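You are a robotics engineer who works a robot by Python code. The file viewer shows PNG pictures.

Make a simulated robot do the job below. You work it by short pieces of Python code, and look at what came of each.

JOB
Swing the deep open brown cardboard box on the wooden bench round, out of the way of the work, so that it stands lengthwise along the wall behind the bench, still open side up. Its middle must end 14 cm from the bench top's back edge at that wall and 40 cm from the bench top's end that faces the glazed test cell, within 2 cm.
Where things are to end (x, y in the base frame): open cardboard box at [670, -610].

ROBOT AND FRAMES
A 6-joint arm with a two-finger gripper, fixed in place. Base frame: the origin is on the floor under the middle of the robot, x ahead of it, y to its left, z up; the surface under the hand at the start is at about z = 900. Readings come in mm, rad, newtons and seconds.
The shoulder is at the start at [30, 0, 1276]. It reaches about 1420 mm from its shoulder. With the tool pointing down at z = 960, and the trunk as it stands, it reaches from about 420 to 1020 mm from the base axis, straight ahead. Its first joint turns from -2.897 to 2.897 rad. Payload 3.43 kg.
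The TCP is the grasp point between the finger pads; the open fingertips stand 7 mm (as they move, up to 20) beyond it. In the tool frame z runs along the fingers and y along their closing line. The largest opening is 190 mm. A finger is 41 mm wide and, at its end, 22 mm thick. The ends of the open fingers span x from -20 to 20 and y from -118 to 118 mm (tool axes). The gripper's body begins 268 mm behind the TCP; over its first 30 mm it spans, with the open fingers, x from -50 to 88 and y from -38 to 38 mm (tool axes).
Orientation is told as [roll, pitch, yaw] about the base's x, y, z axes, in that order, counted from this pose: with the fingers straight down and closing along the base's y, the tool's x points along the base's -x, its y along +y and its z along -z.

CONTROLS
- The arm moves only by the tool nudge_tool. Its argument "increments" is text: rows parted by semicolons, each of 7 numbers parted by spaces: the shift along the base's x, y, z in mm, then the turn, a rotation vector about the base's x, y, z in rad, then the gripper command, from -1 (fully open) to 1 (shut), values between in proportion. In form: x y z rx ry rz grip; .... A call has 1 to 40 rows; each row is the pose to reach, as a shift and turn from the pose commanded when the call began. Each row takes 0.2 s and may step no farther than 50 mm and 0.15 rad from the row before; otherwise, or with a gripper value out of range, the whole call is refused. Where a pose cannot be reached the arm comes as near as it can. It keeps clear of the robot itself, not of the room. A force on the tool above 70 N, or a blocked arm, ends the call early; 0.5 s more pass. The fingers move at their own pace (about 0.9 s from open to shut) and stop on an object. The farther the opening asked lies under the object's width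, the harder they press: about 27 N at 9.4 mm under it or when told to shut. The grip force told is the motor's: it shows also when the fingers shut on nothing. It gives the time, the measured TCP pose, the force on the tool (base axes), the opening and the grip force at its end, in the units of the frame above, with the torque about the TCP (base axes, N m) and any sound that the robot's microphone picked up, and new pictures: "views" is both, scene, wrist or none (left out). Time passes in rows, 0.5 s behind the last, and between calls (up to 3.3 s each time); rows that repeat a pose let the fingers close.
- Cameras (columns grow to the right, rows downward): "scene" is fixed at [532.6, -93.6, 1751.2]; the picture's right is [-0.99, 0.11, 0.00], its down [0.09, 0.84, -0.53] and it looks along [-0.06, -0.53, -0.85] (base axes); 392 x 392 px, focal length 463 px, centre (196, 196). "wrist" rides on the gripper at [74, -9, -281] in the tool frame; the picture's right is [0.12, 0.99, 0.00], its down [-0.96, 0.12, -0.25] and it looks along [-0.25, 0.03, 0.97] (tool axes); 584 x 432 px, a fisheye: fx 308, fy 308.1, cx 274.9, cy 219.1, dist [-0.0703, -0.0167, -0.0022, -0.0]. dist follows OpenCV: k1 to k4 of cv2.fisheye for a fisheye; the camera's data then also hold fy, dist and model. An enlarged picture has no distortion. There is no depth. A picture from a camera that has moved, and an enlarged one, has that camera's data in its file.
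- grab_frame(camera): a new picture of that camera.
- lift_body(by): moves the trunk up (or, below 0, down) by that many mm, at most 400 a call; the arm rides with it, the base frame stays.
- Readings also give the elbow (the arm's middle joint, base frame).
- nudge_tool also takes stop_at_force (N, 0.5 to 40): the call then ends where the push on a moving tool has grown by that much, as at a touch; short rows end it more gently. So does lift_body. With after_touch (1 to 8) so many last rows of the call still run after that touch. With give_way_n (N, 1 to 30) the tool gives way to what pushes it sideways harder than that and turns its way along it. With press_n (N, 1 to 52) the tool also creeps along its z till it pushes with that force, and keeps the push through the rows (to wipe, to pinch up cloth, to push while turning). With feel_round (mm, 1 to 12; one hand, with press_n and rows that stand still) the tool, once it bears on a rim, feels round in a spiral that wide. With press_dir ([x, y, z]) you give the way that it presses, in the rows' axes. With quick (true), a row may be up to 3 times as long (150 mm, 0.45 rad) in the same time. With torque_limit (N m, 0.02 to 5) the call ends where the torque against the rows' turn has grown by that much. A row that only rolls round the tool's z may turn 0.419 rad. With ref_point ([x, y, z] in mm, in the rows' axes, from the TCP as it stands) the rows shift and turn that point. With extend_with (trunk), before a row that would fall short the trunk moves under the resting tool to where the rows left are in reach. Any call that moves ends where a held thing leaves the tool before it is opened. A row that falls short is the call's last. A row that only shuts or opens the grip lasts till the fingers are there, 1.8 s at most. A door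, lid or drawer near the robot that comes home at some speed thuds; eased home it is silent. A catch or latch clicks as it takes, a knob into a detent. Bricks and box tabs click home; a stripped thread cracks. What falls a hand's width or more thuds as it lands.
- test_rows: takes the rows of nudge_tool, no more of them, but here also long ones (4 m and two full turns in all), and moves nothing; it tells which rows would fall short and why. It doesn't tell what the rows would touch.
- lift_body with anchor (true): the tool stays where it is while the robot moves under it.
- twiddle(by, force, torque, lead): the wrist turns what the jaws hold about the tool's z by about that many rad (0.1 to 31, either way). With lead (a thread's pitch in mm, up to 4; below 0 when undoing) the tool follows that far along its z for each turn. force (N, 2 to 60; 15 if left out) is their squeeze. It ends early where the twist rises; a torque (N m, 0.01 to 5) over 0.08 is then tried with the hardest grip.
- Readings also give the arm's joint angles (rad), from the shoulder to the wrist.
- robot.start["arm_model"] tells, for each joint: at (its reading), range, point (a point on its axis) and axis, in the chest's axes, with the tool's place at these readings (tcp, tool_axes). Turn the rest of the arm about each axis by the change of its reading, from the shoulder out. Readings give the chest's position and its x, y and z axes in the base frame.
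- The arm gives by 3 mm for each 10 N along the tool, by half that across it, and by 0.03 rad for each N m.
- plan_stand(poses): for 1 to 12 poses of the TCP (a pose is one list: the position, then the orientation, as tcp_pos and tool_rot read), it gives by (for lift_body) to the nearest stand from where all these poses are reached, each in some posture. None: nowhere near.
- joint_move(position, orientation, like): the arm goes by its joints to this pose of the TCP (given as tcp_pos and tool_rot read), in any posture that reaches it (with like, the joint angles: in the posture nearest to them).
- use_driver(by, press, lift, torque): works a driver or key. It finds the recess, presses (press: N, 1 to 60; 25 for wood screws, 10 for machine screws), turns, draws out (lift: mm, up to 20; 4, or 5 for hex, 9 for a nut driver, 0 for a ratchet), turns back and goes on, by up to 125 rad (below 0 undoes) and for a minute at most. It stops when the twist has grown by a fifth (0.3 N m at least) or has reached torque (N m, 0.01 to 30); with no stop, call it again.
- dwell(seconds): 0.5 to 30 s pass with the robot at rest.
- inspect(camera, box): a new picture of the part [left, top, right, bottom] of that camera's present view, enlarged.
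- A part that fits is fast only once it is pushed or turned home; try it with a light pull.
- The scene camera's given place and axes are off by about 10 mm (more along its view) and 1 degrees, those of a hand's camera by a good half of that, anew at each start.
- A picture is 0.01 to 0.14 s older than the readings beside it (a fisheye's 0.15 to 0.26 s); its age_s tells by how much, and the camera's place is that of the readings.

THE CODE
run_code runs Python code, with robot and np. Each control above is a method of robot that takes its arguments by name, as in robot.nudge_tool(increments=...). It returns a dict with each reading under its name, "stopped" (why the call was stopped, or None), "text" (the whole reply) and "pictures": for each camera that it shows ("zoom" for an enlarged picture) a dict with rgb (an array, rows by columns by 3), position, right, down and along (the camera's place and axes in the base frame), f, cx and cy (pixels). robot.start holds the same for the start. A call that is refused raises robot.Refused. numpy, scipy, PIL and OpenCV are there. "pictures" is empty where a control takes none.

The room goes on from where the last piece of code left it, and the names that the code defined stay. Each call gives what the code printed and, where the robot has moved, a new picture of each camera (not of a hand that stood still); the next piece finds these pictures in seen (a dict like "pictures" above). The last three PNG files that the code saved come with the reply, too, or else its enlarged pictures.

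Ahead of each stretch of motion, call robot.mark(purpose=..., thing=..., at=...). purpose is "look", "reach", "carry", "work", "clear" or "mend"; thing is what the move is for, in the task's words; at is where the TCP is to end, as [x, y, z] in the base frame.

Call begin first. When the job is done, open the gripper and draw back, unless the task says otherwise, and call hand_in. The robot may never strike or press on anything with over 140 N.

Request:
begin()

```text
The code runs in /workdir/runs/start0.
clock: 0.0
tcp_pos: [197.8, -791.9, 1157.2]
tool_rot: [0.001, 0.0, 0.0]
contact_force: [0.2, -1.1, -0.8]
ft_torque: [-0.02, 0.02, 0.0]
opening: 190.0
grasp_force: 0.0
joint angles: [1.363, 0.679, 0.0, 1.271, 0.0, 1.19, -1.363]
elbow: [112.3, -386.3, 1691.1]
trunk travel left (down, up): [-253.0, 187.0]
chest position: [0.2, -1.0, 1274.4]
chest axes: [[1.0, 0.0002, -0.0003], [-0.0002, 1.0, 0.0001], [0.0003, -0.0001, 1.0]]
at 0 s; pictures: scene, wrist
```

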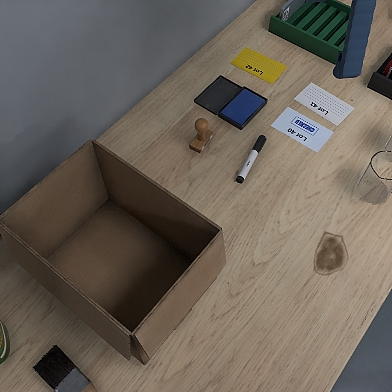

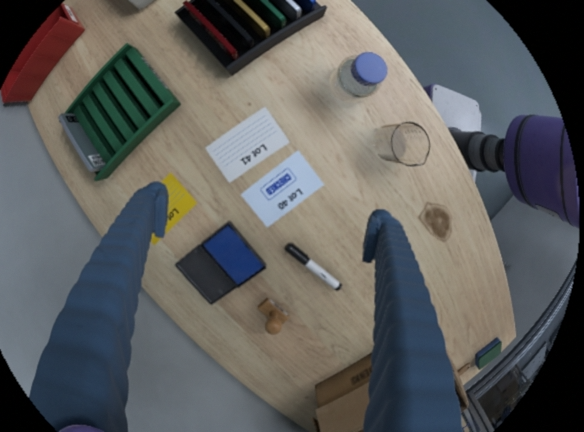

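```python
import json
from PIL import Image
print({k:v for k,v in robot.start.items() if k not in('pictures','text')})
for k,p in robot.start['pictures'].items():
    print(k,{a:b for a,b in p.items() if a!='rgb'})
z=robot.inspect(camera='scene',box=[0,0,392,392])
p=z['pictures']['zoom'];print(p['rgb'].shape,{a:b for a,b in p.items() if a!='rgb'})
z1=robot.inspect(camera='scene',box=[0,130,240,370])
z2=robot.inspect(camera='wrist',box=[280,250,584,432])
```

```text
{'stopped': None, 'clock': 0.0, 'tcp_pos': [197.8, -791.9, 1157.2], 'tool_rot': [0.001, 0.0, 0.0], 'contact_force': [0.2, -1.1, -0.8], 'ft_torque': [-0.02, 0.02, 0.0], 'opening': 190.0, 'grasp_force': 0.0, 'joint angles': [1.363, 0.679, 0.0, 1.271, 0.0, 1.19, -1.363], 'elbow': [112.3, -386.3, 1691.1], 'trunk travel left (down, up)': [-253.0, 187.0], 'chest position': [0.2, -1.0, 1274.4], 'chest axes': [[1.0, 0.0002, -0.0003], [-0.0002, 1.0, 0.0001], [0.0003, -0.0001, 1.0]], 'arm_model': {'at': [1.36293, 0.67963, 0.0, 1.2713, 0.0, 1.19066, -1.36328], 'range': [[-2.86234, 2.86234], [-1.46608, 2.05949], [0.0, 0.0], [0.03491, 2.56563], [-2.86234, 2.86234], [-2.00713, 2.00713], [-3.00197, 3.00197]], 'point': [[29.7, 0.1, -176.5], [29.6, 0.2, 1.5], [51.8, -105.0, 134.5], [110.7, -384.6, 416.7], [140.5, -525.9, 407.4], [196.5, -791.6, 299.0], [196.5, -791.7, 229.0]], 'axis': [[0.0003, -0.0001, -1.0], [0.9785, 0.2063, 0.0002], [0.0, 0.0, 0.0], [0.9785, 0.2063, 0.0002], [0.1917, -0.9087, -0.3708], [0.9785, 0.2063, 0.0002], [0.0002, -0.0002, -1.0]], 'slides': [False, False, False, False, False, False, False], 'tcp': [196.6, -791.7, -116.0], 'tool_axes': [[-1.0, -0.0004, -0.0002], [-0.0004, 1.0, -0.0002], [0.0002, -0.0002, -1.0]]}}
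scene {'position': array([ 532.6,  -93.6, 1751.2]), 'right': array([-0.9943,  0.1062,  0.    ]), 'down': array([ 0.0902,  0.8441, -0.5286]), 'along': array([-0.0562, -0.5256, -0.8489]), 'f': 463.3, 'cx': 196.0, 'cy': 196.0, 'age_s': 0.037}
wrist {'position': array([ 123. , -801.6, 1435.8]), 'right': array([-1.214e-01,  9.926e-01,  9.000e-04]), 'down': array([0.9618, 0.1174, 0.2473]), 'along': array([ 0.2454,  0.0309, -0.969 ]), 'f': 308.0, 'cx': 274.9, 'cy': 219.1, 'fy': 308.1, 'dist': array([-0.0703, -0.0167, -0.0022, -0.    ]), 'model': 'fisheye', 'age_s': 0.195}
(392, 392, 3) {'position': array([ 532.6,  -93.6, 1751.2]), 'right': array([-0.9943,  0.1062,  0.    ]), 'down': array([ 0.0902,  0.8441, -0.5286]), 'along': array([-0.0562, -0.5256, -0.8489]), 'f': 463.3, 'cx': 196.0, 'cy': 196.0, 'age_s': 0.037}
at 0 s; pictures: 002_zoom.png, 003_zoom.png, 004_zoom.png
```

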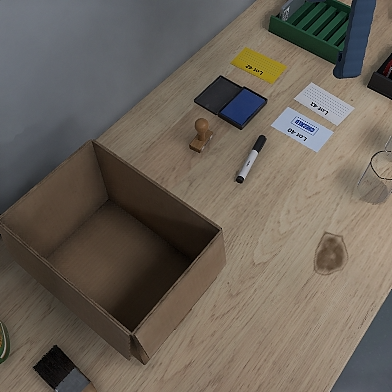

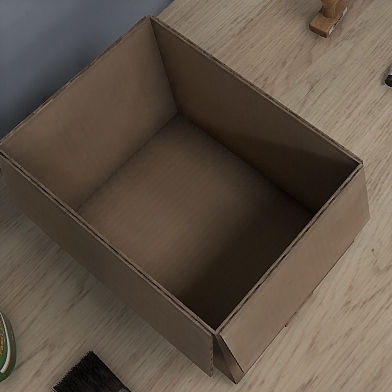

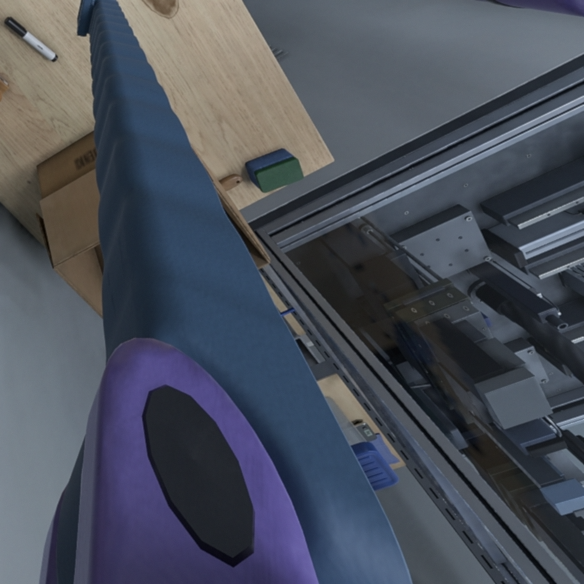

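```python
import cv2
def ray(p,u,v):
    if p.get('model')=='fisheye':
        K=np.array([[p['f'],0,p['cx']],[0,p['fy'],p['cy']],[0,0,1.]])
        xd=(u-p['cx'])/p['f'];yd=(v-p['cy'])/p['fy'];td=np.hypot(xd,yd);t=td
        k=p['dist']
        for i in range(30):
            t=td/(1+k[0]*t**2+k[1]*t**4+k[2]*t**6+k[3]*t**8)
        d=np.sin(t)*(xd*p['right']+yd*p['down'])/max(td,1e-9)+np.cos(t)*p['along']
    else:
        d=(u-p['cx'])/p['f']*p['right']+(v-p['cy'])/p.get('fy',p['f'])*p['down']+p['along']
    return d/np.linalg.norm(d)
def onz(p,u,v,z):
    d=ray(p,u,v);return p['position']+d*(z-p['position'][2])/d[2]
def proj(p,P):
    P=np.asarray(P,float);d=P-p['position']
    x=d@p['right'];y=d@p['down'];zz=d@p['along']
    if p.get('model')=='fisheye':
        r=np.hypot(x,y);t=np.arctan2(r,zz);k=p['dist']
        td=t*(1+k[0]*t**2+k[1]*t**4+k[2]*t**6+k[3]*t**8)
        return np.stack([p['cx']+p['f']*td*x/np.maximum(r,1e-9),p['cy']+p['fy']*td*y/np.maximum(r,1e-9)],-1)
    return np.stack([p['cx']+p['f']*x/zz,p['cy']+p.get('fy',p['f'])*y/zz],-1)
for zz in (z1,z2):
    p=zz['pictures']['zoom'];print(p['rgb'].shape,{a:b for a,b in p.items() if a!='rgb'})
S0=robot.start['pictures']['scene'];W0=robot.start['pictures']['wrist']
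def mosaic(n=4,scale=4,margin=8,box=(0,0,392,392)):
    # high-res scene picture from enlarged tiles
    base=robot.grab_frame(camera='scene')['pictures']['scene']
    N=392*scale
    out=np.zeros((N,N,3),np.uint8)
    st=392//n
    for i in range(n):
        for j in range(n):
            l,t,r,b=j*st,i*st,(j+1)*st,(i+1)*st
            if r<=box[0] or l>=box[2] or b<=box[1] or t>=box[3]: continue
            L=min(max(l-margin,0),392-st-2*margin);T=min(max(t-margin,0),392-st-2*margin)
            q=robot.inspect(camera='scene',box=[L,T,L+st+2*margin,T+st+2*margin])['pictures']['zoom']
            uu,vv=np.meshgrid((np.arange(l*scale,r*scale)+.5)/scale,(np.arange(t*scale,b*scale)+.5)/scale)
            d=((uu-base['cx'])/base['f'])[...,None]*base['right']+((vv-base['cy'])/base['f'])[...,None]*base['down']+base['along']
            uv=proj(q,q['position']+d*1000)-.5
            out[t*scale:b*scale,l*scale:r*scale]=cv2.remap(q['rgb'],uv[...,0].astype(np.float32),uv[...,1].astype(np.float32),cv2.INTER_LINEAR)
    M=dict(base);M['rgb']=out;M['f']=base['f']*scale;M['cx']=base['cx']*scale;M['cy']=base['cy']*scale
    return M
M0=mosaic()
Image.fromarray(M0['rgb']).save('m0.png')
Image.fromarray(cv2.resize(W0['rgb'],None,fx=2.5,fy=2.5,interpolation=cv2.INTER_CUBIC)).save('w0.png')
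```

```text
(392, 392, 3) {'position': array([ 532.6,  -93.6, 1751.2]), 'right': array([-0.9943,  0.1062,  0.    ]), 'down': array([ 0.0902,  0.8441, -0.5286]), 'along': array([-0.0562, -0.5256, -0.8489]), 'f': 756.7, 'cx': 320.1, 'cy': 107.8, 'age_s': 0.037}
(584, 584, 3) {'position': array([ 123. , -801.6, 1435.8]), 'right': array([-1.214e-01,  9.926e-01,  9.000e-04]), 'down': array([0.9618, 0.1174, 0.2473]), 'along': array([ 0.2454,  0.0309, -0.969 ]), 'f': 274.5, 'cx': -4.7, 'cy': -4.7, 'age_s': 0.195}
at 0 s; pictures: m0.png, w0.png
```

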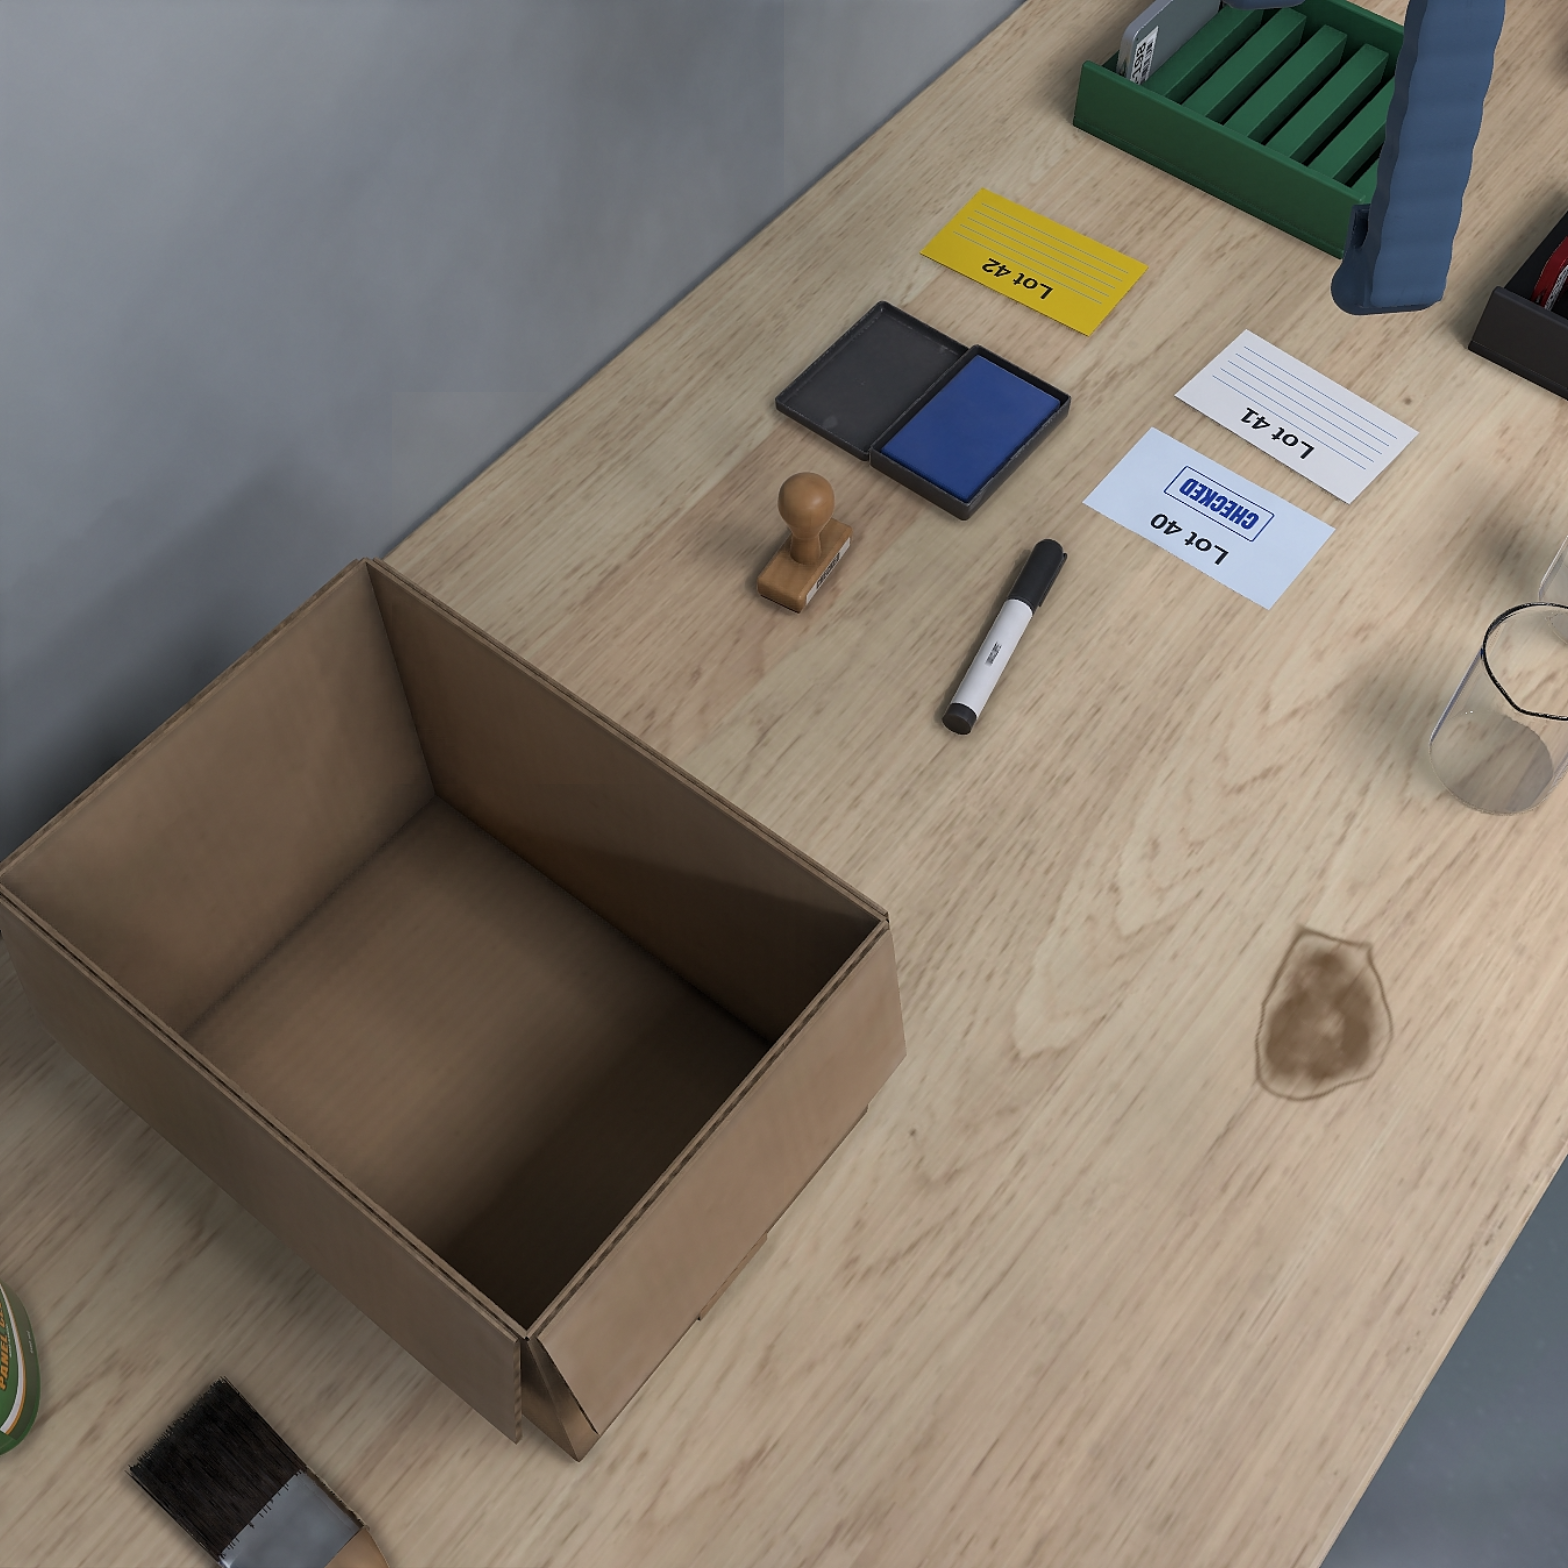

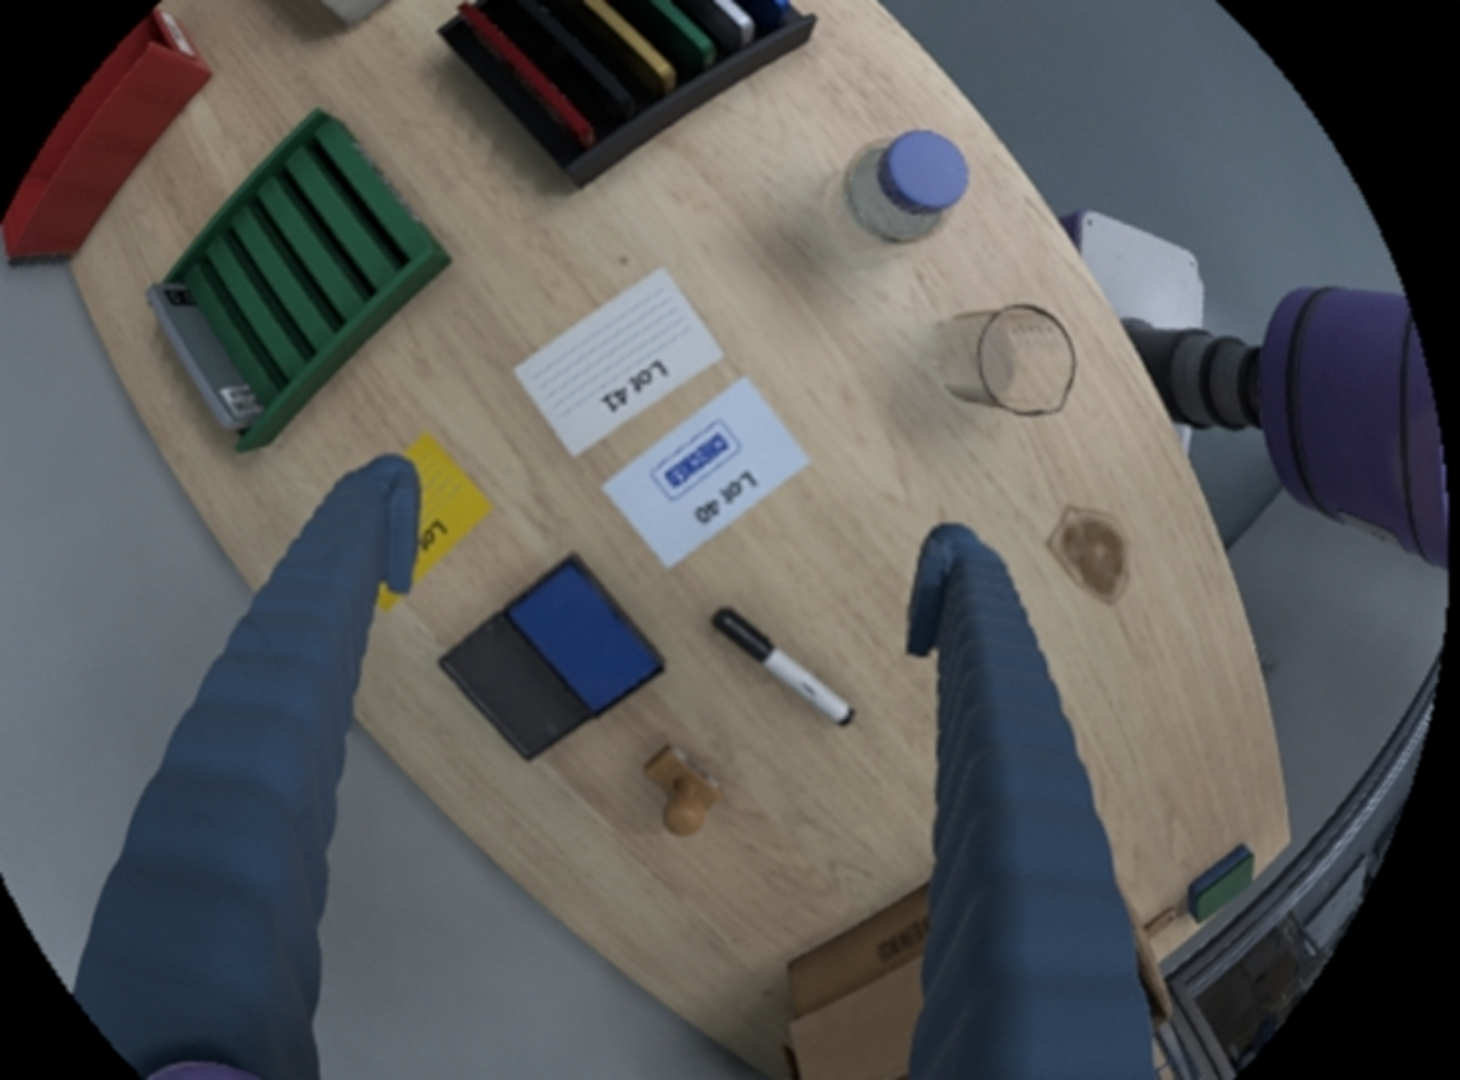

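```python
np.set_printoptions(precision=1,suppress=True)
for n,(u,v) in dict(back1=(385,555),back2=(700,285),back3=(1030,0),front1=(1568,1155),front2=(1315,1568),Cb=(578,1459),Ain=(435,797),Din=(185,1036),stamp1=(757,593),stamp2=(800,613),marker=(955,735),brush1=(222,1380),brush2=(130,1472),brush3=(365,1525),can=(40,1370),beak=(1490,770),lot40a=(1084,503),lot40b=(1268,608),lot40c=(1335,528),lot41=(1247,331)).items():
    print(n,onz(M0,u,v,900))
for z in (1020,1040,1050,1060,1070,1080,1100):
    R=[onz(M0,u,v,z) for u,v in[(368,562),(886,918),(528,1336),(-8,875)]]
    print(z,[r[:2] for r in R],[round(np.linalg.norm(R[i]-R[(i+1)%4]),1) for i in range(4)])
print('wrist')
for n,(u,v) in dict(lot40a=(668,567),lot40b=(810,460),lot40c=(748,377),lot41=(514,370),back1=(75,270),back2=(252,590),back3=(360,722),back4=(775,1075),front1=(880,0),front2=(1225,550),corner=(1291,838),end2=(1165,965),boxbot=(790,963)).items():
    print(n,onz(W0,u/2.5,v/2.5,900))
def tri(obs):
    A=np.zeros((3,3));b=np.zeros(3)
    for p,u,v in obs:
        d=ray(p,u,v);Mx=np.eye(3)-np.outer(d,d);A+=Mx;b+=Mx@p['position']
    X=np.linalg.solve(A,b)
    return X,[round(float(np.linalg.norm(np.cross(X-p['position'],ray(p,u,v)))),1) for p,u,v in obs]
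for a,b in [((1084,503),(668,567)),((1268,608),(810,460)),((1335,528),(748,377)),((1247,331),(514,370))]:
    print(tri([(M0,*a),(W0,b[0]/2.5,b[1]/2.5)]))
```

```text
back1 [ 692.  -802.7  900. ]
back2 [  489.9 -1006.4   900. ]
back3 [  224.5 -1276.    900. ]
front1 [ 123.6 -371.5  900. ]
front2 [ 292.2 -203.2  900. ]
Cb [ 603.9 -281.5  900. ]
Ain [ 664.1 -632.4  900. ]
Din [ 789.1 -505.1  900. ]
stamp1 [ 477.9 -751.6  900. ]
stamp2 [ 454.8 -734.6  900. ]
marker [ 379.3 -642.2  900. ]
brush1 [ 761.8 -332.8  900. ]
brush2 [ 799.9 -297.   900. ]
brush3 [ 696.9 -263.9  900. ]
can [ 843.8 -346.   900. ]
beak [  93.7 -588.8  900. ]
lot40a [ 277.  -798.3  900. ]
lot40b [ 186.8 -709.6  900. ]
lot40c [ 132.9 -763.5  900. ]
lot41 [ 146.2 -927.9  900. ]
1020 [array([ 678. , -699.1]), array([ 446.5, -471.7]), array([ 611.1, -303.5]), array([ 844.5, -536.2])] [np.float64(324.5), np.float64(235.3), np.float64(329.6), np.float64(233.0)]
1040 [array([ 674. , -682.6]), array([ 448.9, -461.4]), array([ 608.9, -297.7]), array([ 836. , -524.1])] [np.float64(315.6), np.float64(228.9), np.float64(320.6), np.float64(226.6)]
1050 [array([ 672. , -674.3]), array([ 450.1, -456.2]), array([ 607.9, -294.9]), array([ 831.7, -518. ])] [np.float64(311.2), np.float64(225.7), np.float64(316.1), np.float64(223.4)]
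1060 [array([ 670., -666.]), array([ 451.3, -451. ]), array([ 606.8, -292. ]), array([ 827.4, -512. ])] [np.float64(306.7), np.float64(222.4), np.float64(311.6), np.float64(220.2)]
1070 [array([ 668. , -657.7]), array([ 452.4, -445.8]), array([ 605.7, -289.1]), array([ 823.2, -505.9])] [np.float64(302.3), np.float64(219.2), np.float64(307.1), np.float64(217.0)]
1080 [array([ 666.1, -649.4]), array([ 453.6, -440.7]), array([ 604.6, -286.2]), array([ 818.9, -499.9])] [np.float64(297.9), np.float64(216.0), np.float64(302.5), np.float64(213.9)]
1100 [array([ 662.1, -632.9]), array([ 456. , -430.3]), array([ 602.5, -280.5]), array([ 810.4, -487.8])] [np.float64(289.0), np.float64(209.6), np.float64(293.5), np.float64(207.5)]
wrist
lot40a [ 274.6 -796.6  900. ]
lot40b [ 184.5 -706.   900. ]
lot40c [ 132.1 -757.5  900. ]
lot41 [ 144.9 -921.8  900. ]
back1 [   49.3 -1424.4   900. ]
back2 [  340. -1146.   900.]
back3 [  444.1 -1042.1   900. ]
back4 [ 882.1 -604.2  900. ]
front1 [-197.  -688.8  900. ]
front2 [ 200.8 -292.8  900. ]
corner [559.6  69.  900. ]
end2 [750.1 -84.1 900. ]
boxbot [ 664.8 -633.   900. ]
(array([ 275.9, -797.4,  899.8]), [1.4, 1.4])
(array([ 185.9, -707.3,  901.9]), [1.9, 1.9])
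(array([ 133.6, -758.8,  904.9]), [1.8, 1.8])
(array([ 146.6, -922. ,  904.4]), [2.2, 2.2])
at 0 s; pictures: none, as the robot has not moved
```

```python
def zoomset(cam,boxes,name,gam=0.7,sc=2):
    ps=[robot.inspect(camera=cam,box=list(b))['pictures']['zoom'] for b in boxes]
    ims=[cv2.resize((255*(p['rgb']/255.)**gam).astype(np.uint8),None,fx=sc,fy=sc,interpolation=cv2.INTER_CUBIC) for p in ps]
    if len(ims)==4: im=np.vstack([np.hstack(ims[:2]),np.hstack(ims[2:])])
    else: im=np.hstack(ims)
    Image.fromarray(im).save(name)
    return ps
ZS=zoomset('scene',[(105,310,170,375),(180,218,245,283),(65,135,135,205),(0,205,65,270)],'a.png')
ZW=zoomset('wrist',[(300,340,392,432),(340,195,420,275)],'b.png',sc=1.3)
ZF=zoomset('scene',[(310,20,380,90)],'c.png')
```

```text
at 0 s; pictures: a.png, b.png, c.png
```

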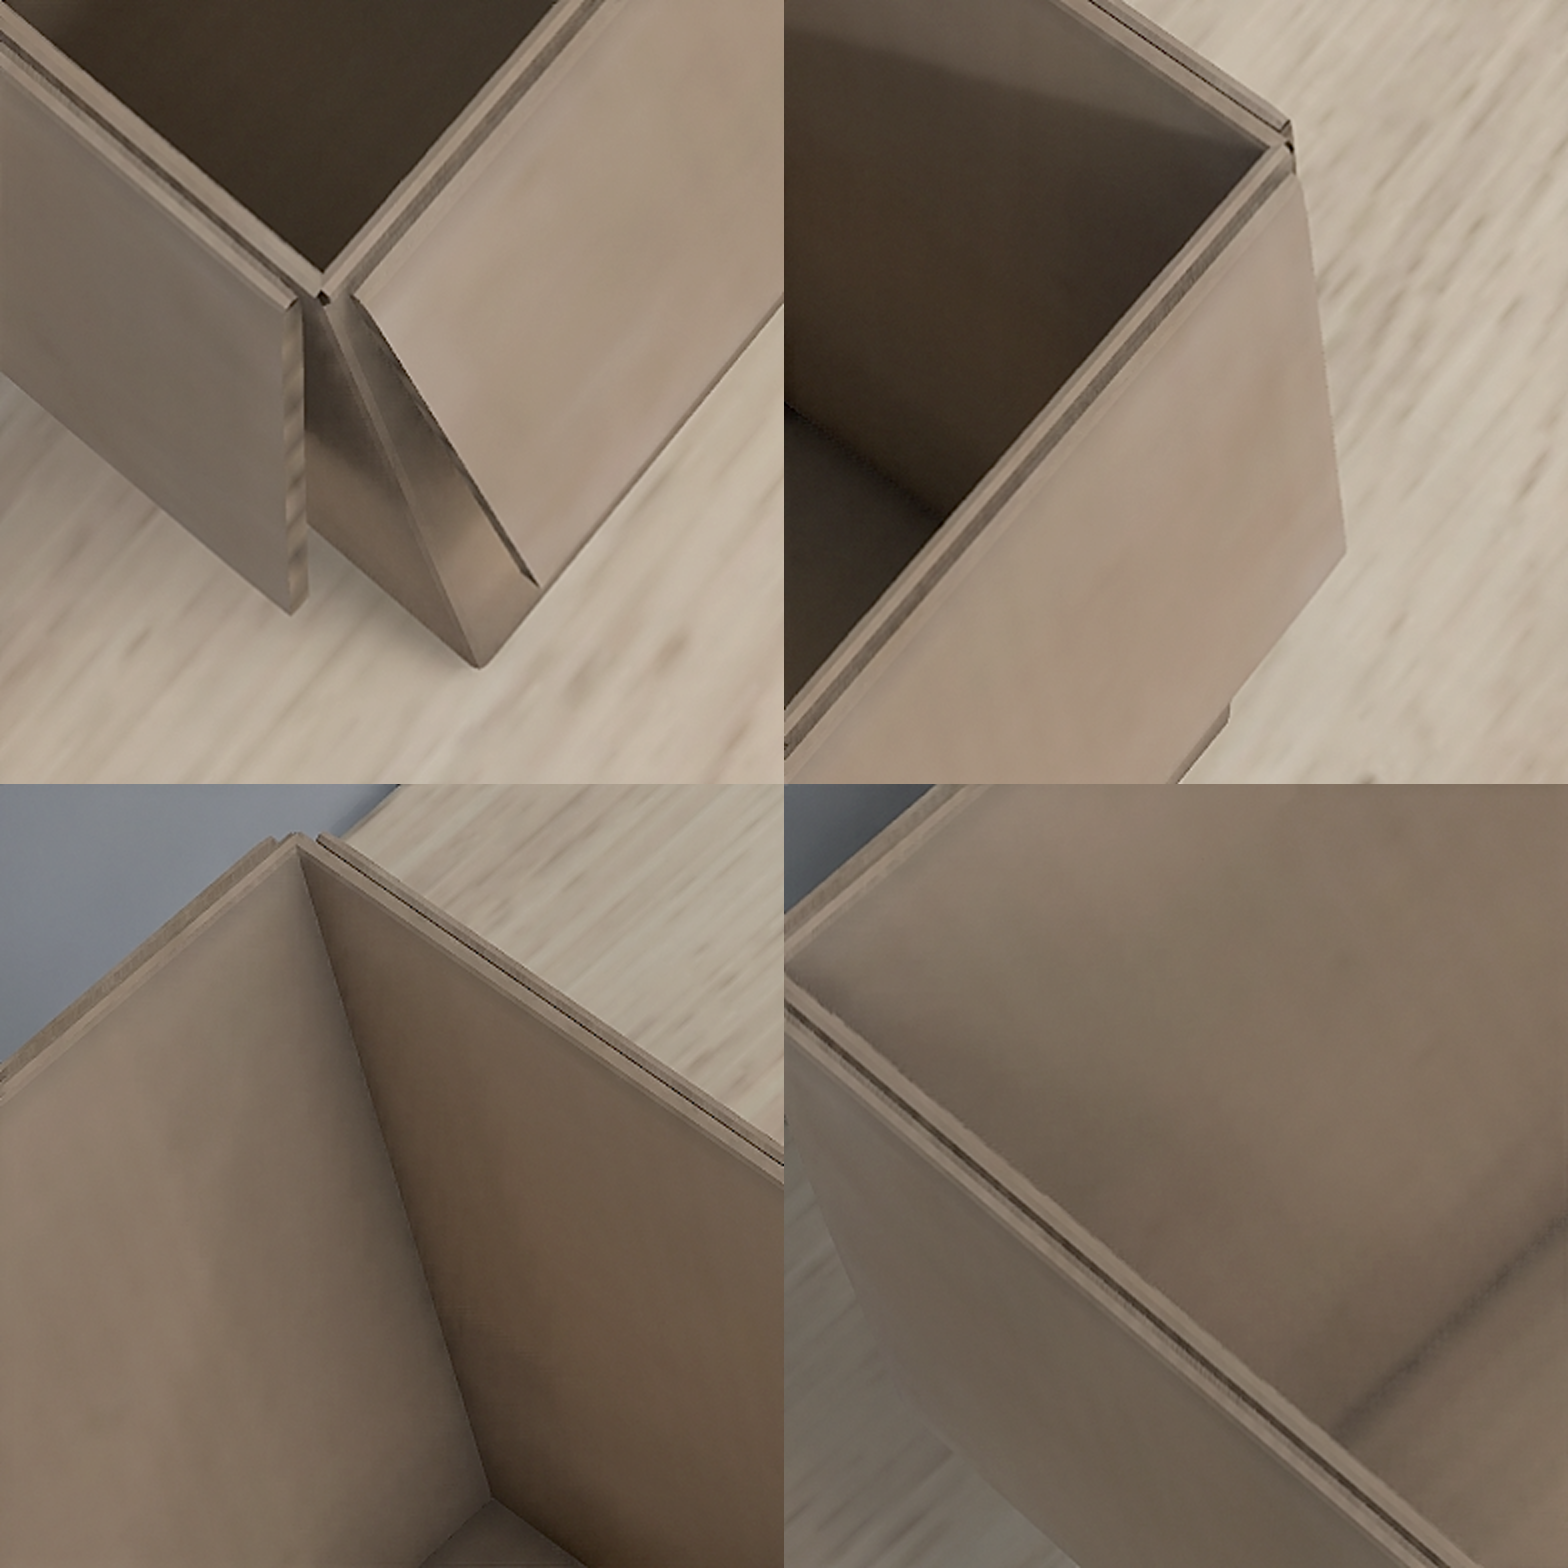

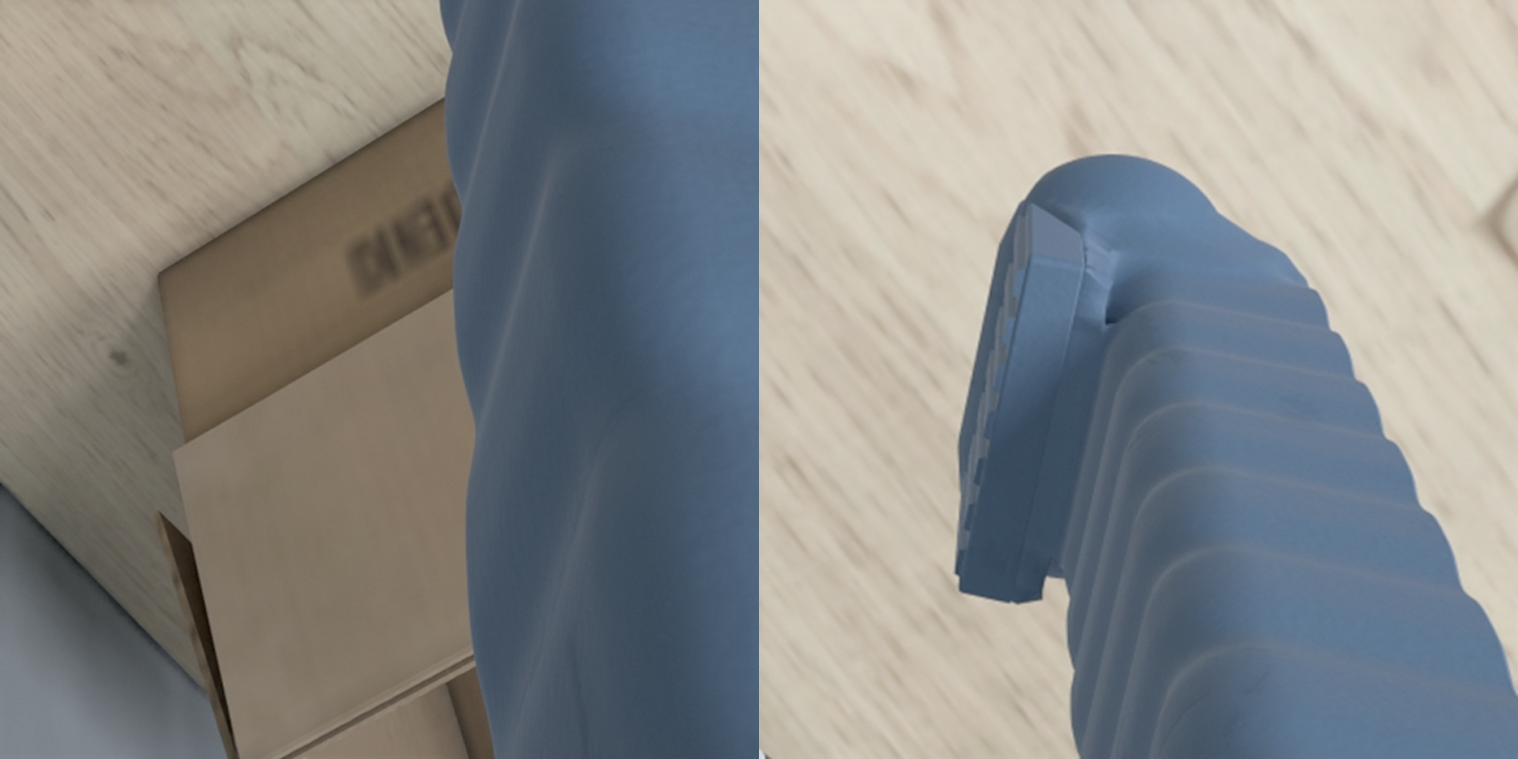

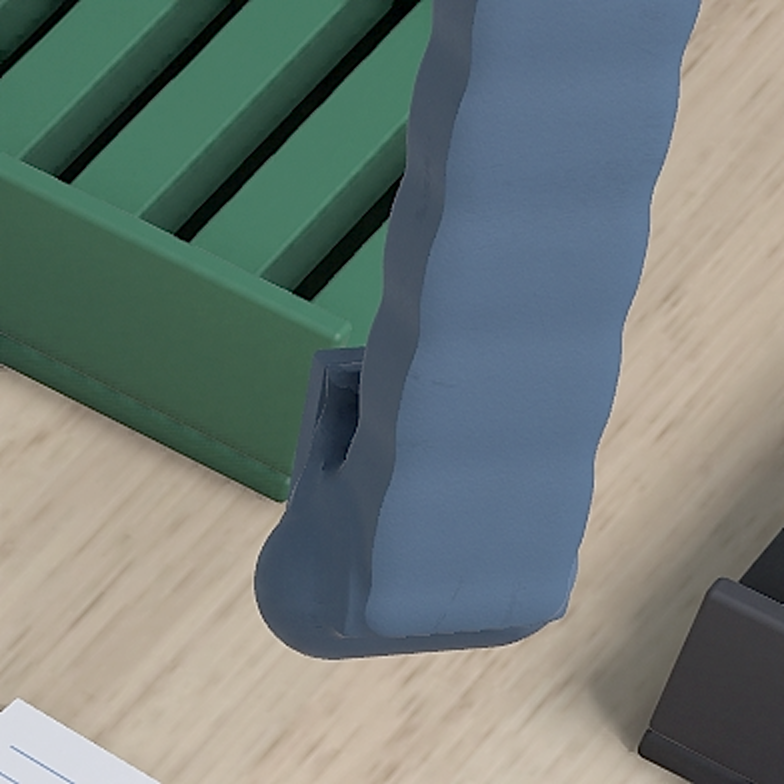

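```python
from scipy.optimize import least_squares
from scipy.spatial.transform import Rotation as Rot
es=np.array([1,1,0])/2**.5; et=np.array([1,-1,0])/2**.5
def st(P): return np.array([P@es,P@et,P[2]])
def xyz(s,t,z): return es*s+et*t+np.array([0,0,z])
def bp(x,a,b,top,inner,z0=900,w=3.):
    cx,cy,th,L,Wd,H=x[:6]
    el=np.array([np.cos(th),np.sin(th),0]);ew=np.array([-np.sin(th),np.cos(th),0])
    i=w if inner else 0
    return np.array([cx,cy,z0+(H if top else i)])+a*(L/2-i)*el+b*(Wd/2-i)*ew
# el=+t, ew=+s ; A(+,-) B(-,-) C(-,+) D(+,+)
obs=[(ZS[0],323/2,270/2,-1,1,1,1),(ZS[0],326/2,306/2,-1,1,1,0),(ZS[0],480/2,668/2,-1,1,0,0),
(ZS[1],486/2,147/2,-1,-1,1,1),(ZS[1],444/2,717/2,-1,-1,0,0),(ZS[2],298/2,63/2,1,-1,1,1),(ZS[2],492/2,712/2,1,-1,0,1),(ZS[3],.5,184/2,1,1,1,1)]
for z0 in (900,905):
    r=least_squares(lambda x:np.concatenate([proj(o[0],bp(x,*o[3:],z0=z0))-np.array(o[1:3]) for o in obs]),[633,-458,-np.pi/4,292,210,195])
    print(z0,r.x,np.degrees(r.x[2]),r.fun,st(np.r_[r.x[:2],0]))
    if z0==900:B0=r.x
print('A bottom wrist',onz(ZW[0],160/1.3,274/1.3,900),bp(B0,1,-1,0,0))
def onplane(p,u,v,P,n):
    d=ray(p,u,v);return p['position']+d*((P-p['position'])@n)/(d@n)
th=B0[2];el=np.array([np.cos(th),np.sin(th),0]);ew=np.array([-np.sin(th),np.cos(th),0])
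C=bp(B0,-1,1,1,0)
for u,v in[(290,308),(290,615)]:
    q=onplane(ZS[0],u/2,v/2,C+3*el,el)-C;print('flapCD',q@ew,q[2])
for u,v in[(358,300),(538,586)]:
    q=onplane(ZS[0],u/2,v/2,C-3*ew,ew)-C;print('flapBC',-q@el,q[2])
Aw=onz(ZW[0],160/1.3,274/1.3,900)
q=onplane(ZW[0],173/1.3,452/1.3,Aw-3*el,el)-Aw;print('flapAB',-q@ew,q[2])
q=onplane(ZW[0],158/1.3,512/1.3,Aw+3*ew,ew)-Aw;print('flapAD',q@el,q[2])
q=onplane(ZW[0],400/1.3,700/1.3,Aw,ew)-Aw;print('rim',q[2])
# pad
T0=np.array(robot.start['tcp_pos'])
for u,v in [(1030,205),(1030,262),(958,592),(955,575)]:
    print('pad',onplane(ZW[1],(u-759)/1.3,v/1.3,T0+[0,95,0],np.array([0,1.,0]))-T0)
```

```text
900 [ 633.2 -458.2   -0.8  293.9  211.9  198.1] -44.6434450271881 [-0.6 -1.8 -1.3 -1.6  1.4  3.  -2.1  0.2  5.  -0.9 -0.1  4.   0.1 -0.9
 -1.2 -1. ] [123.7 771.7   0. ]
905 [ 632.6 -456.    -0.8  292.2  210.7  197. ] -44.64321983351551 [-0.6 -1.9 -1.3 -1.5  1.4  3.1 -2.1  0.1  5.1 -0.9 -0.1  4.   0.1 -0.9
 -1.1 -1. ] [124.8 769.8   0. ]
A bottom wrist [ 663.8 -634.5  900. ] [ 663.3 -636.8  900. ]
flapCD 2.640793360301533 -1.5015670305338062
flapCD 19.868890612189112 -97.41441745261761
flapBC 2.4806198613577535 -1.771683434607894
flapBC 19.446914550544065 -98.61224870793092
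flapAB 20.7596703616156 101.96727019408854
flapAD 21.549135036574828 99.98044517142921
rim 201.64501709030446
pad [-17.8  95.   -8.9]
pad [-11.6  95.   -5. ]
pad [31.8 95.  -5.8]
pad [30.5 95.  -8.1]
at 0 s; pictures: none, as the robot has not moved
```

```python
cmd=dict(p=np.array(robot.start['tcp_pos']),R=Rot.identity(),g=-1.)
def G(o): return 1-o/95.
def rows_of(poses):
    out=[]
    for p,R,g in poses:
        d=p-cmd['p'];rv=(R*cmd['R'].inv()).as_rotvec()
        out.append(' '.join(['%.2f'%a for a in d]+['%.4f'%a for a in rv]+['%.3f'%g]))
    return '; '.join(out)
def show(r): print({k:v for k,v in r.items() if k in('stopped','clock','tcp_pos','tool_rot','contact_force','ft_torque','opening','grasp_force','joint angles','sound')})
def run(poses,**kw):
    r=robot.nudge_tool(increments=rows_of(poses),**kw)
    if r['stopped'] is None: cmd.update(p=poses[-1][0],R=poses[-1][1],g=poses[-1][2])
    else: cmd.update(p=np.array(r['tcp_pos']),R=Rot.from_euler('xyz',r['tool_rot']),g=poses[-1][2])
    print(r['text']);return r
def ss(u): u=np.clip(u,0,1);return u*u*(3-2*u)
def Yaw(a): return Rot.from_rotvec([0,0,a])
def line(p1,R1,g1,n):
    p0,R0,g0=cmd['p'],cmd['R'],cmd['g'];rv=(R1*R0.inv()).as_rotvec()
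    return [(p0+(p1-p0)*ss(i/n),Rot.from_rotvec(rv*ss(i/n))*R0,g0+(g1-g0)*ss(i/n)) for i in range(1,n+1)]
gp=np.r_[B0[:2],0]-ew*(B0[4]/2+4)
hover=gp+[0,0,1150]
P=line(hover,Yaw(th),G(70),14)
print(hover)
t=robot.test_rows(increments=rows_of(P+[(gp+[0,0,1075],Yaw(th),0),(xyz(42.4,795,1100),Yaw(-3*np.pi/4),0),(xyz(42.4,795,1075),Yaw(-3*np.pi/4),0)]))
print(t['text'])
```

```text
[ 555.9 -536.4 1150. ]
every row is in reach
at 0 s; pictures: scene, wrist
```

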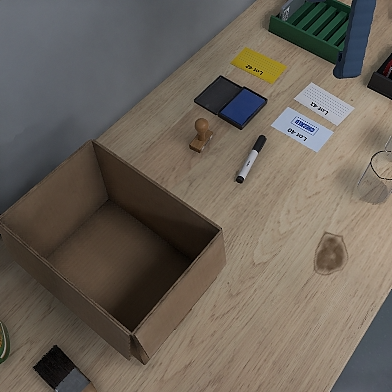

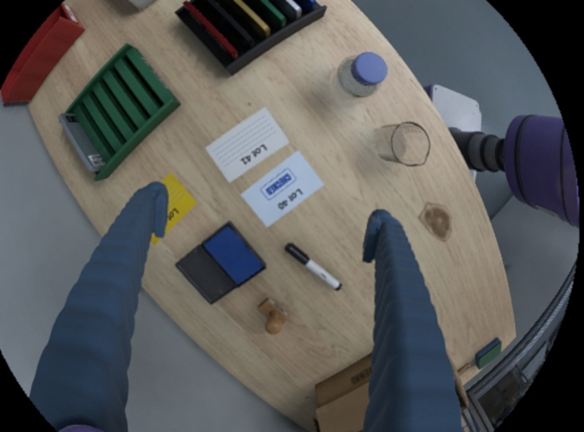

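```python
robot.mark(purpose='reach',thing='open cardboard box',at=[float(gp[0]),float(gp[1]),1075.])
r1=run(P)
W1=robot.grab_frame(camera='wrist')['pictures']['wrist']
def up(p,name,sc=2.5,gam=.8):
    Image.fromarray(cv2.resize((255*(p['rgb']/255.)**gam).astype(np.uint8),None,fx=sc,fy=sc,interpolation=cv2.INTER_CUBIC)).save(name)
up(W1,'w1.png')
```

```text
clock: 3.9
tcp_pos: [554.6, -535.8, 1151.5]
tool_rot: [0.003, 0.004, -0.78]
contact_force: [0.4, -0.8, 0.1]
ft_torque: [0.0, 0.0, -0.03]
opening: 71.5
grasp_force: 0.1
joint angles: [0.798, 0.578, 0.0, 1.478, 0.002, 1.087, -0.021]
elbow: [271.8, -249.0, 1726.8]
joints allow a turn about the tool's z of: [2.967, -2.967]
trunk travel left (down, up): [-253.0, 187.0]
chest position: [0.6, -0.9, 1274.5]
chest axes: [[1.0, 0.0002, -0.0006], [-0.0002, 1.0, 0.0], [0.0006, 0.0, 1.0]]
at 4 s; pictures: scene, wrist, w1.png
```

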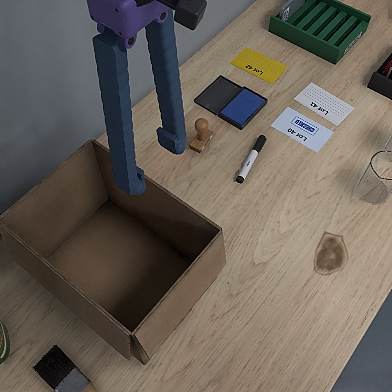

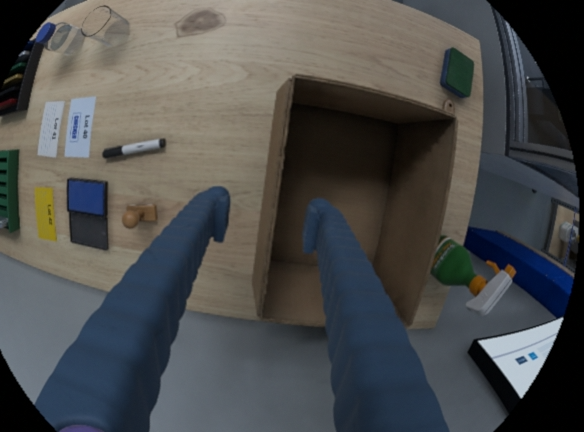

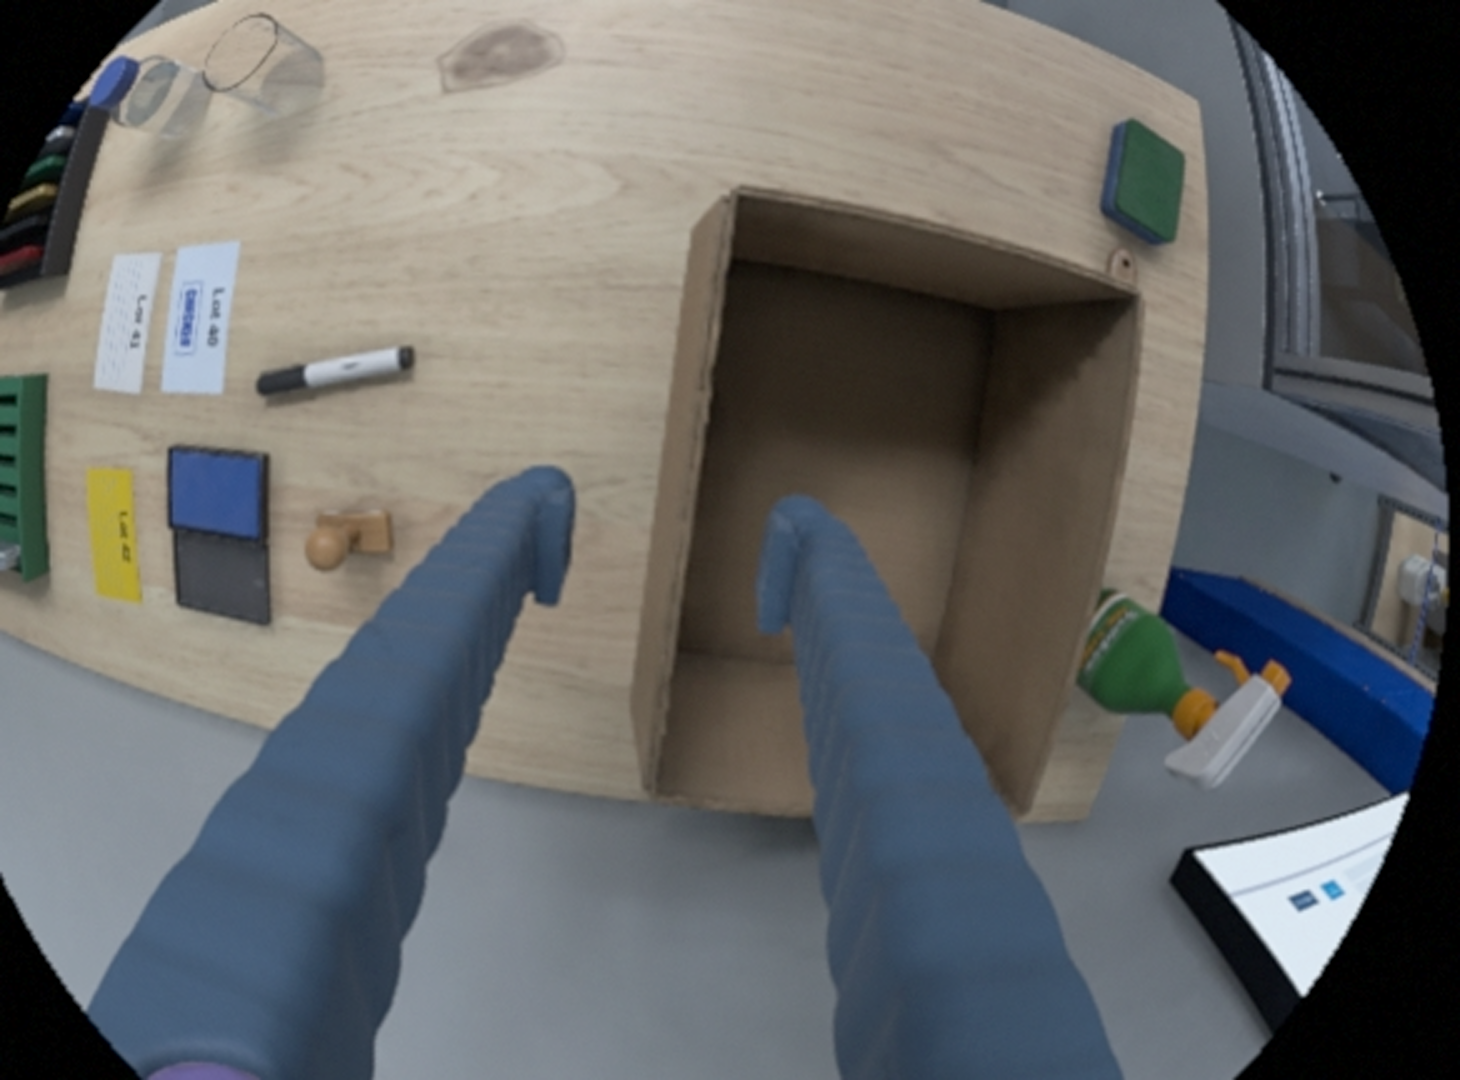

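```python
for n,(u,v) in dict(back0=(0,630),back1=(270,730),back2=(470,777),back3=(640,800),backcorner=(1088,820),end1=(1165,600),end2=(1200,380),frontcorner=(1198,102),front=(1000,8),stamp=(392,553),stamp2=(390,513),marker=(413,357),lot40a=(222,394),lot40b=(240,241),lot40c=(178,246),sprayb=(1105,590),Bin=(728,260),Cin=(995,310),Ain=(678,650)).items():
    q=onz(W1,u/2.5,v/2.5,900);print(n,q,st(q))
for n,(u,v),o in [('A',(655,792),obs[5]),('B',(738,195),obs[3]),('C',(1133,297),obs[0]),('D',(1022,812),obs[7])]:
    q=onz(W1,u/2.5,v/2.5,1099);X=tri([(W1,u/2.5,v/2.5),o[:3]]);print(n,st(q),st(bp(B0,*o[3:])),st(X[0]),X[1])
for tt in (900,950,1000,1045):
    print('screen',[st(onplane(W1,u/2.5,v/2.5,xyz(0,tt,0),et)) for u,v in[(1190,850),(1170,880),(1300,995),(1408,795)]])
for s_ in(340,380):
    print('spray',[st(onplane(W1,u/2.5,v/2.5,xyz(s_,0,0),es)) for u,v in[(1168,765),(1195,710),(1285,680)]])
for u,v in [(0,1280),(25,1320),(40,1370),(30,1430),(0,1452)]: print(st(onz(M0,u,v,900)))
ZZ=zoomset('wrist',[(230,50,470,350)],'a.png',sc=2)
ZF=zoomset('scene',[(100,110,200,210)],'c.png')
```

```text
back0 [  163.2 -1311.7   900. ] [-812.1 1042.9  900. ]
back1 [ 506.1 -974.2  900. ] [-331.  1046.7  900. ]
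back2 [ 647.6 -836.4  900. ] [-133.5 1049.4  900. ]
back3 [ 747.3 -733.4  900. ] [   9.8 1047.   900. ]
backcorner [1055.6 -432.2  900. ] [ 440.9 1052.1  900. ]
end1 [ 897.5 -269.5  900. ] [444.1 825.2 900. ]
end2 [ 754.5 -135.1  900. ] [438. 629. 900.]
frontcorner [555.5  66.  900. ] [439.5 346.2 900. ]
front [398.4 -89.4 900. ] [218.5 344.9 900. ]
stamp [ 468.5 -752.5  900. ] [-200.9  863.4  900. ]
stamp2 [ 444.7 -732.6  900. ] [-203.6  832.5  900. ]
marker [ 368.4 -642.4  900. ] [-193.8  714.8  900. ]
lot40a [ 267.9 -793.5  900. ] [-371.6  750.5  900. ]
lot40b [ 177.6 -702.3  900. ] [-371.   622.2  900. ]
lot40c [ 122.2 -755.3  900. ] [-447.7  620.4  900. ]
sprayb [ 844.2 -320.2  900. ] [370.5 823.3 900. ]
Bin [ 458.3 -425.3  900. ] [ 23.3 624.8 900. ]
Cin [ 598.8 -283.1  900. ] [223.2 623.6 900. ]
Ain [ 660.5 -626.   900. ] [ 24.3 909.7 900. ]
A [  14.3  910.4 1099. ] [  21.7  916.3 1098.1] [  15.3  922.4 1086. ] [3.1, 3.1]
B [  16.3  621.3 1099. ] [  19.9  628.4 1098.1] [  18.7  624.6 1102.3] [3.4, 3.4]
C [ 221.   623.6 1099. ] [ 225.8  627.1 1098.1] [ 224.5  625.  1096.2] [2.5, 2.5]
D [ 224.1  911.8 1099. ] [ 227.6  915.  1098.1] [ 227.2  915.5 1095.1] [1.0, 1.0]
screen [array([ 310.8,  900. , 1170.2]), array([ 278.1,  900. , 1194.6]), array([ 311.3,  900. , 1319.1]), array([ 654.2,  900. , 1182. ])]
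screen [array([ 387. ,  950. , 1105.4]), array([ 346.1,  950. , 1135.7]), array([ 387.6,  950. , 1291.1]), array([ 815.2,  950. , 1120.1])]
screen [array([ 463.1, 1000. , 1040.5]), array([ 414.1, 1000. , 1076.9]), array([ 463.8, 1000. , 1263.1]), array([ 976.3, 1000. , 1058.2])]
screen [array([ 531.6, 1045. ,  982.2]), array([ 475.3, 1045. , 1024. ]), array([ 532.4, 1045. , 1237.9]), array([1121.2, 1045. , 1002.5])]
spray [array([ 340. ,  888.2, 1087.5]), array([ 340. ,  845.8, 1094.1]), array([ 340. ,  796.3, 1167.8])]
spray [array([ 380. ,  910.8, 1046.6]), array([ 380. ,  863.3, 1054. ]), array([ 380. ,  808. , 1136.4])]
[337.1 888.4 900. ]
[341.8 864.6 900. ]
[352.  841.4 900. ]
[371.7 824.  900. ]
[386.1 826.8 900. ]
at 4 s; pictures: a.png, c.png
```

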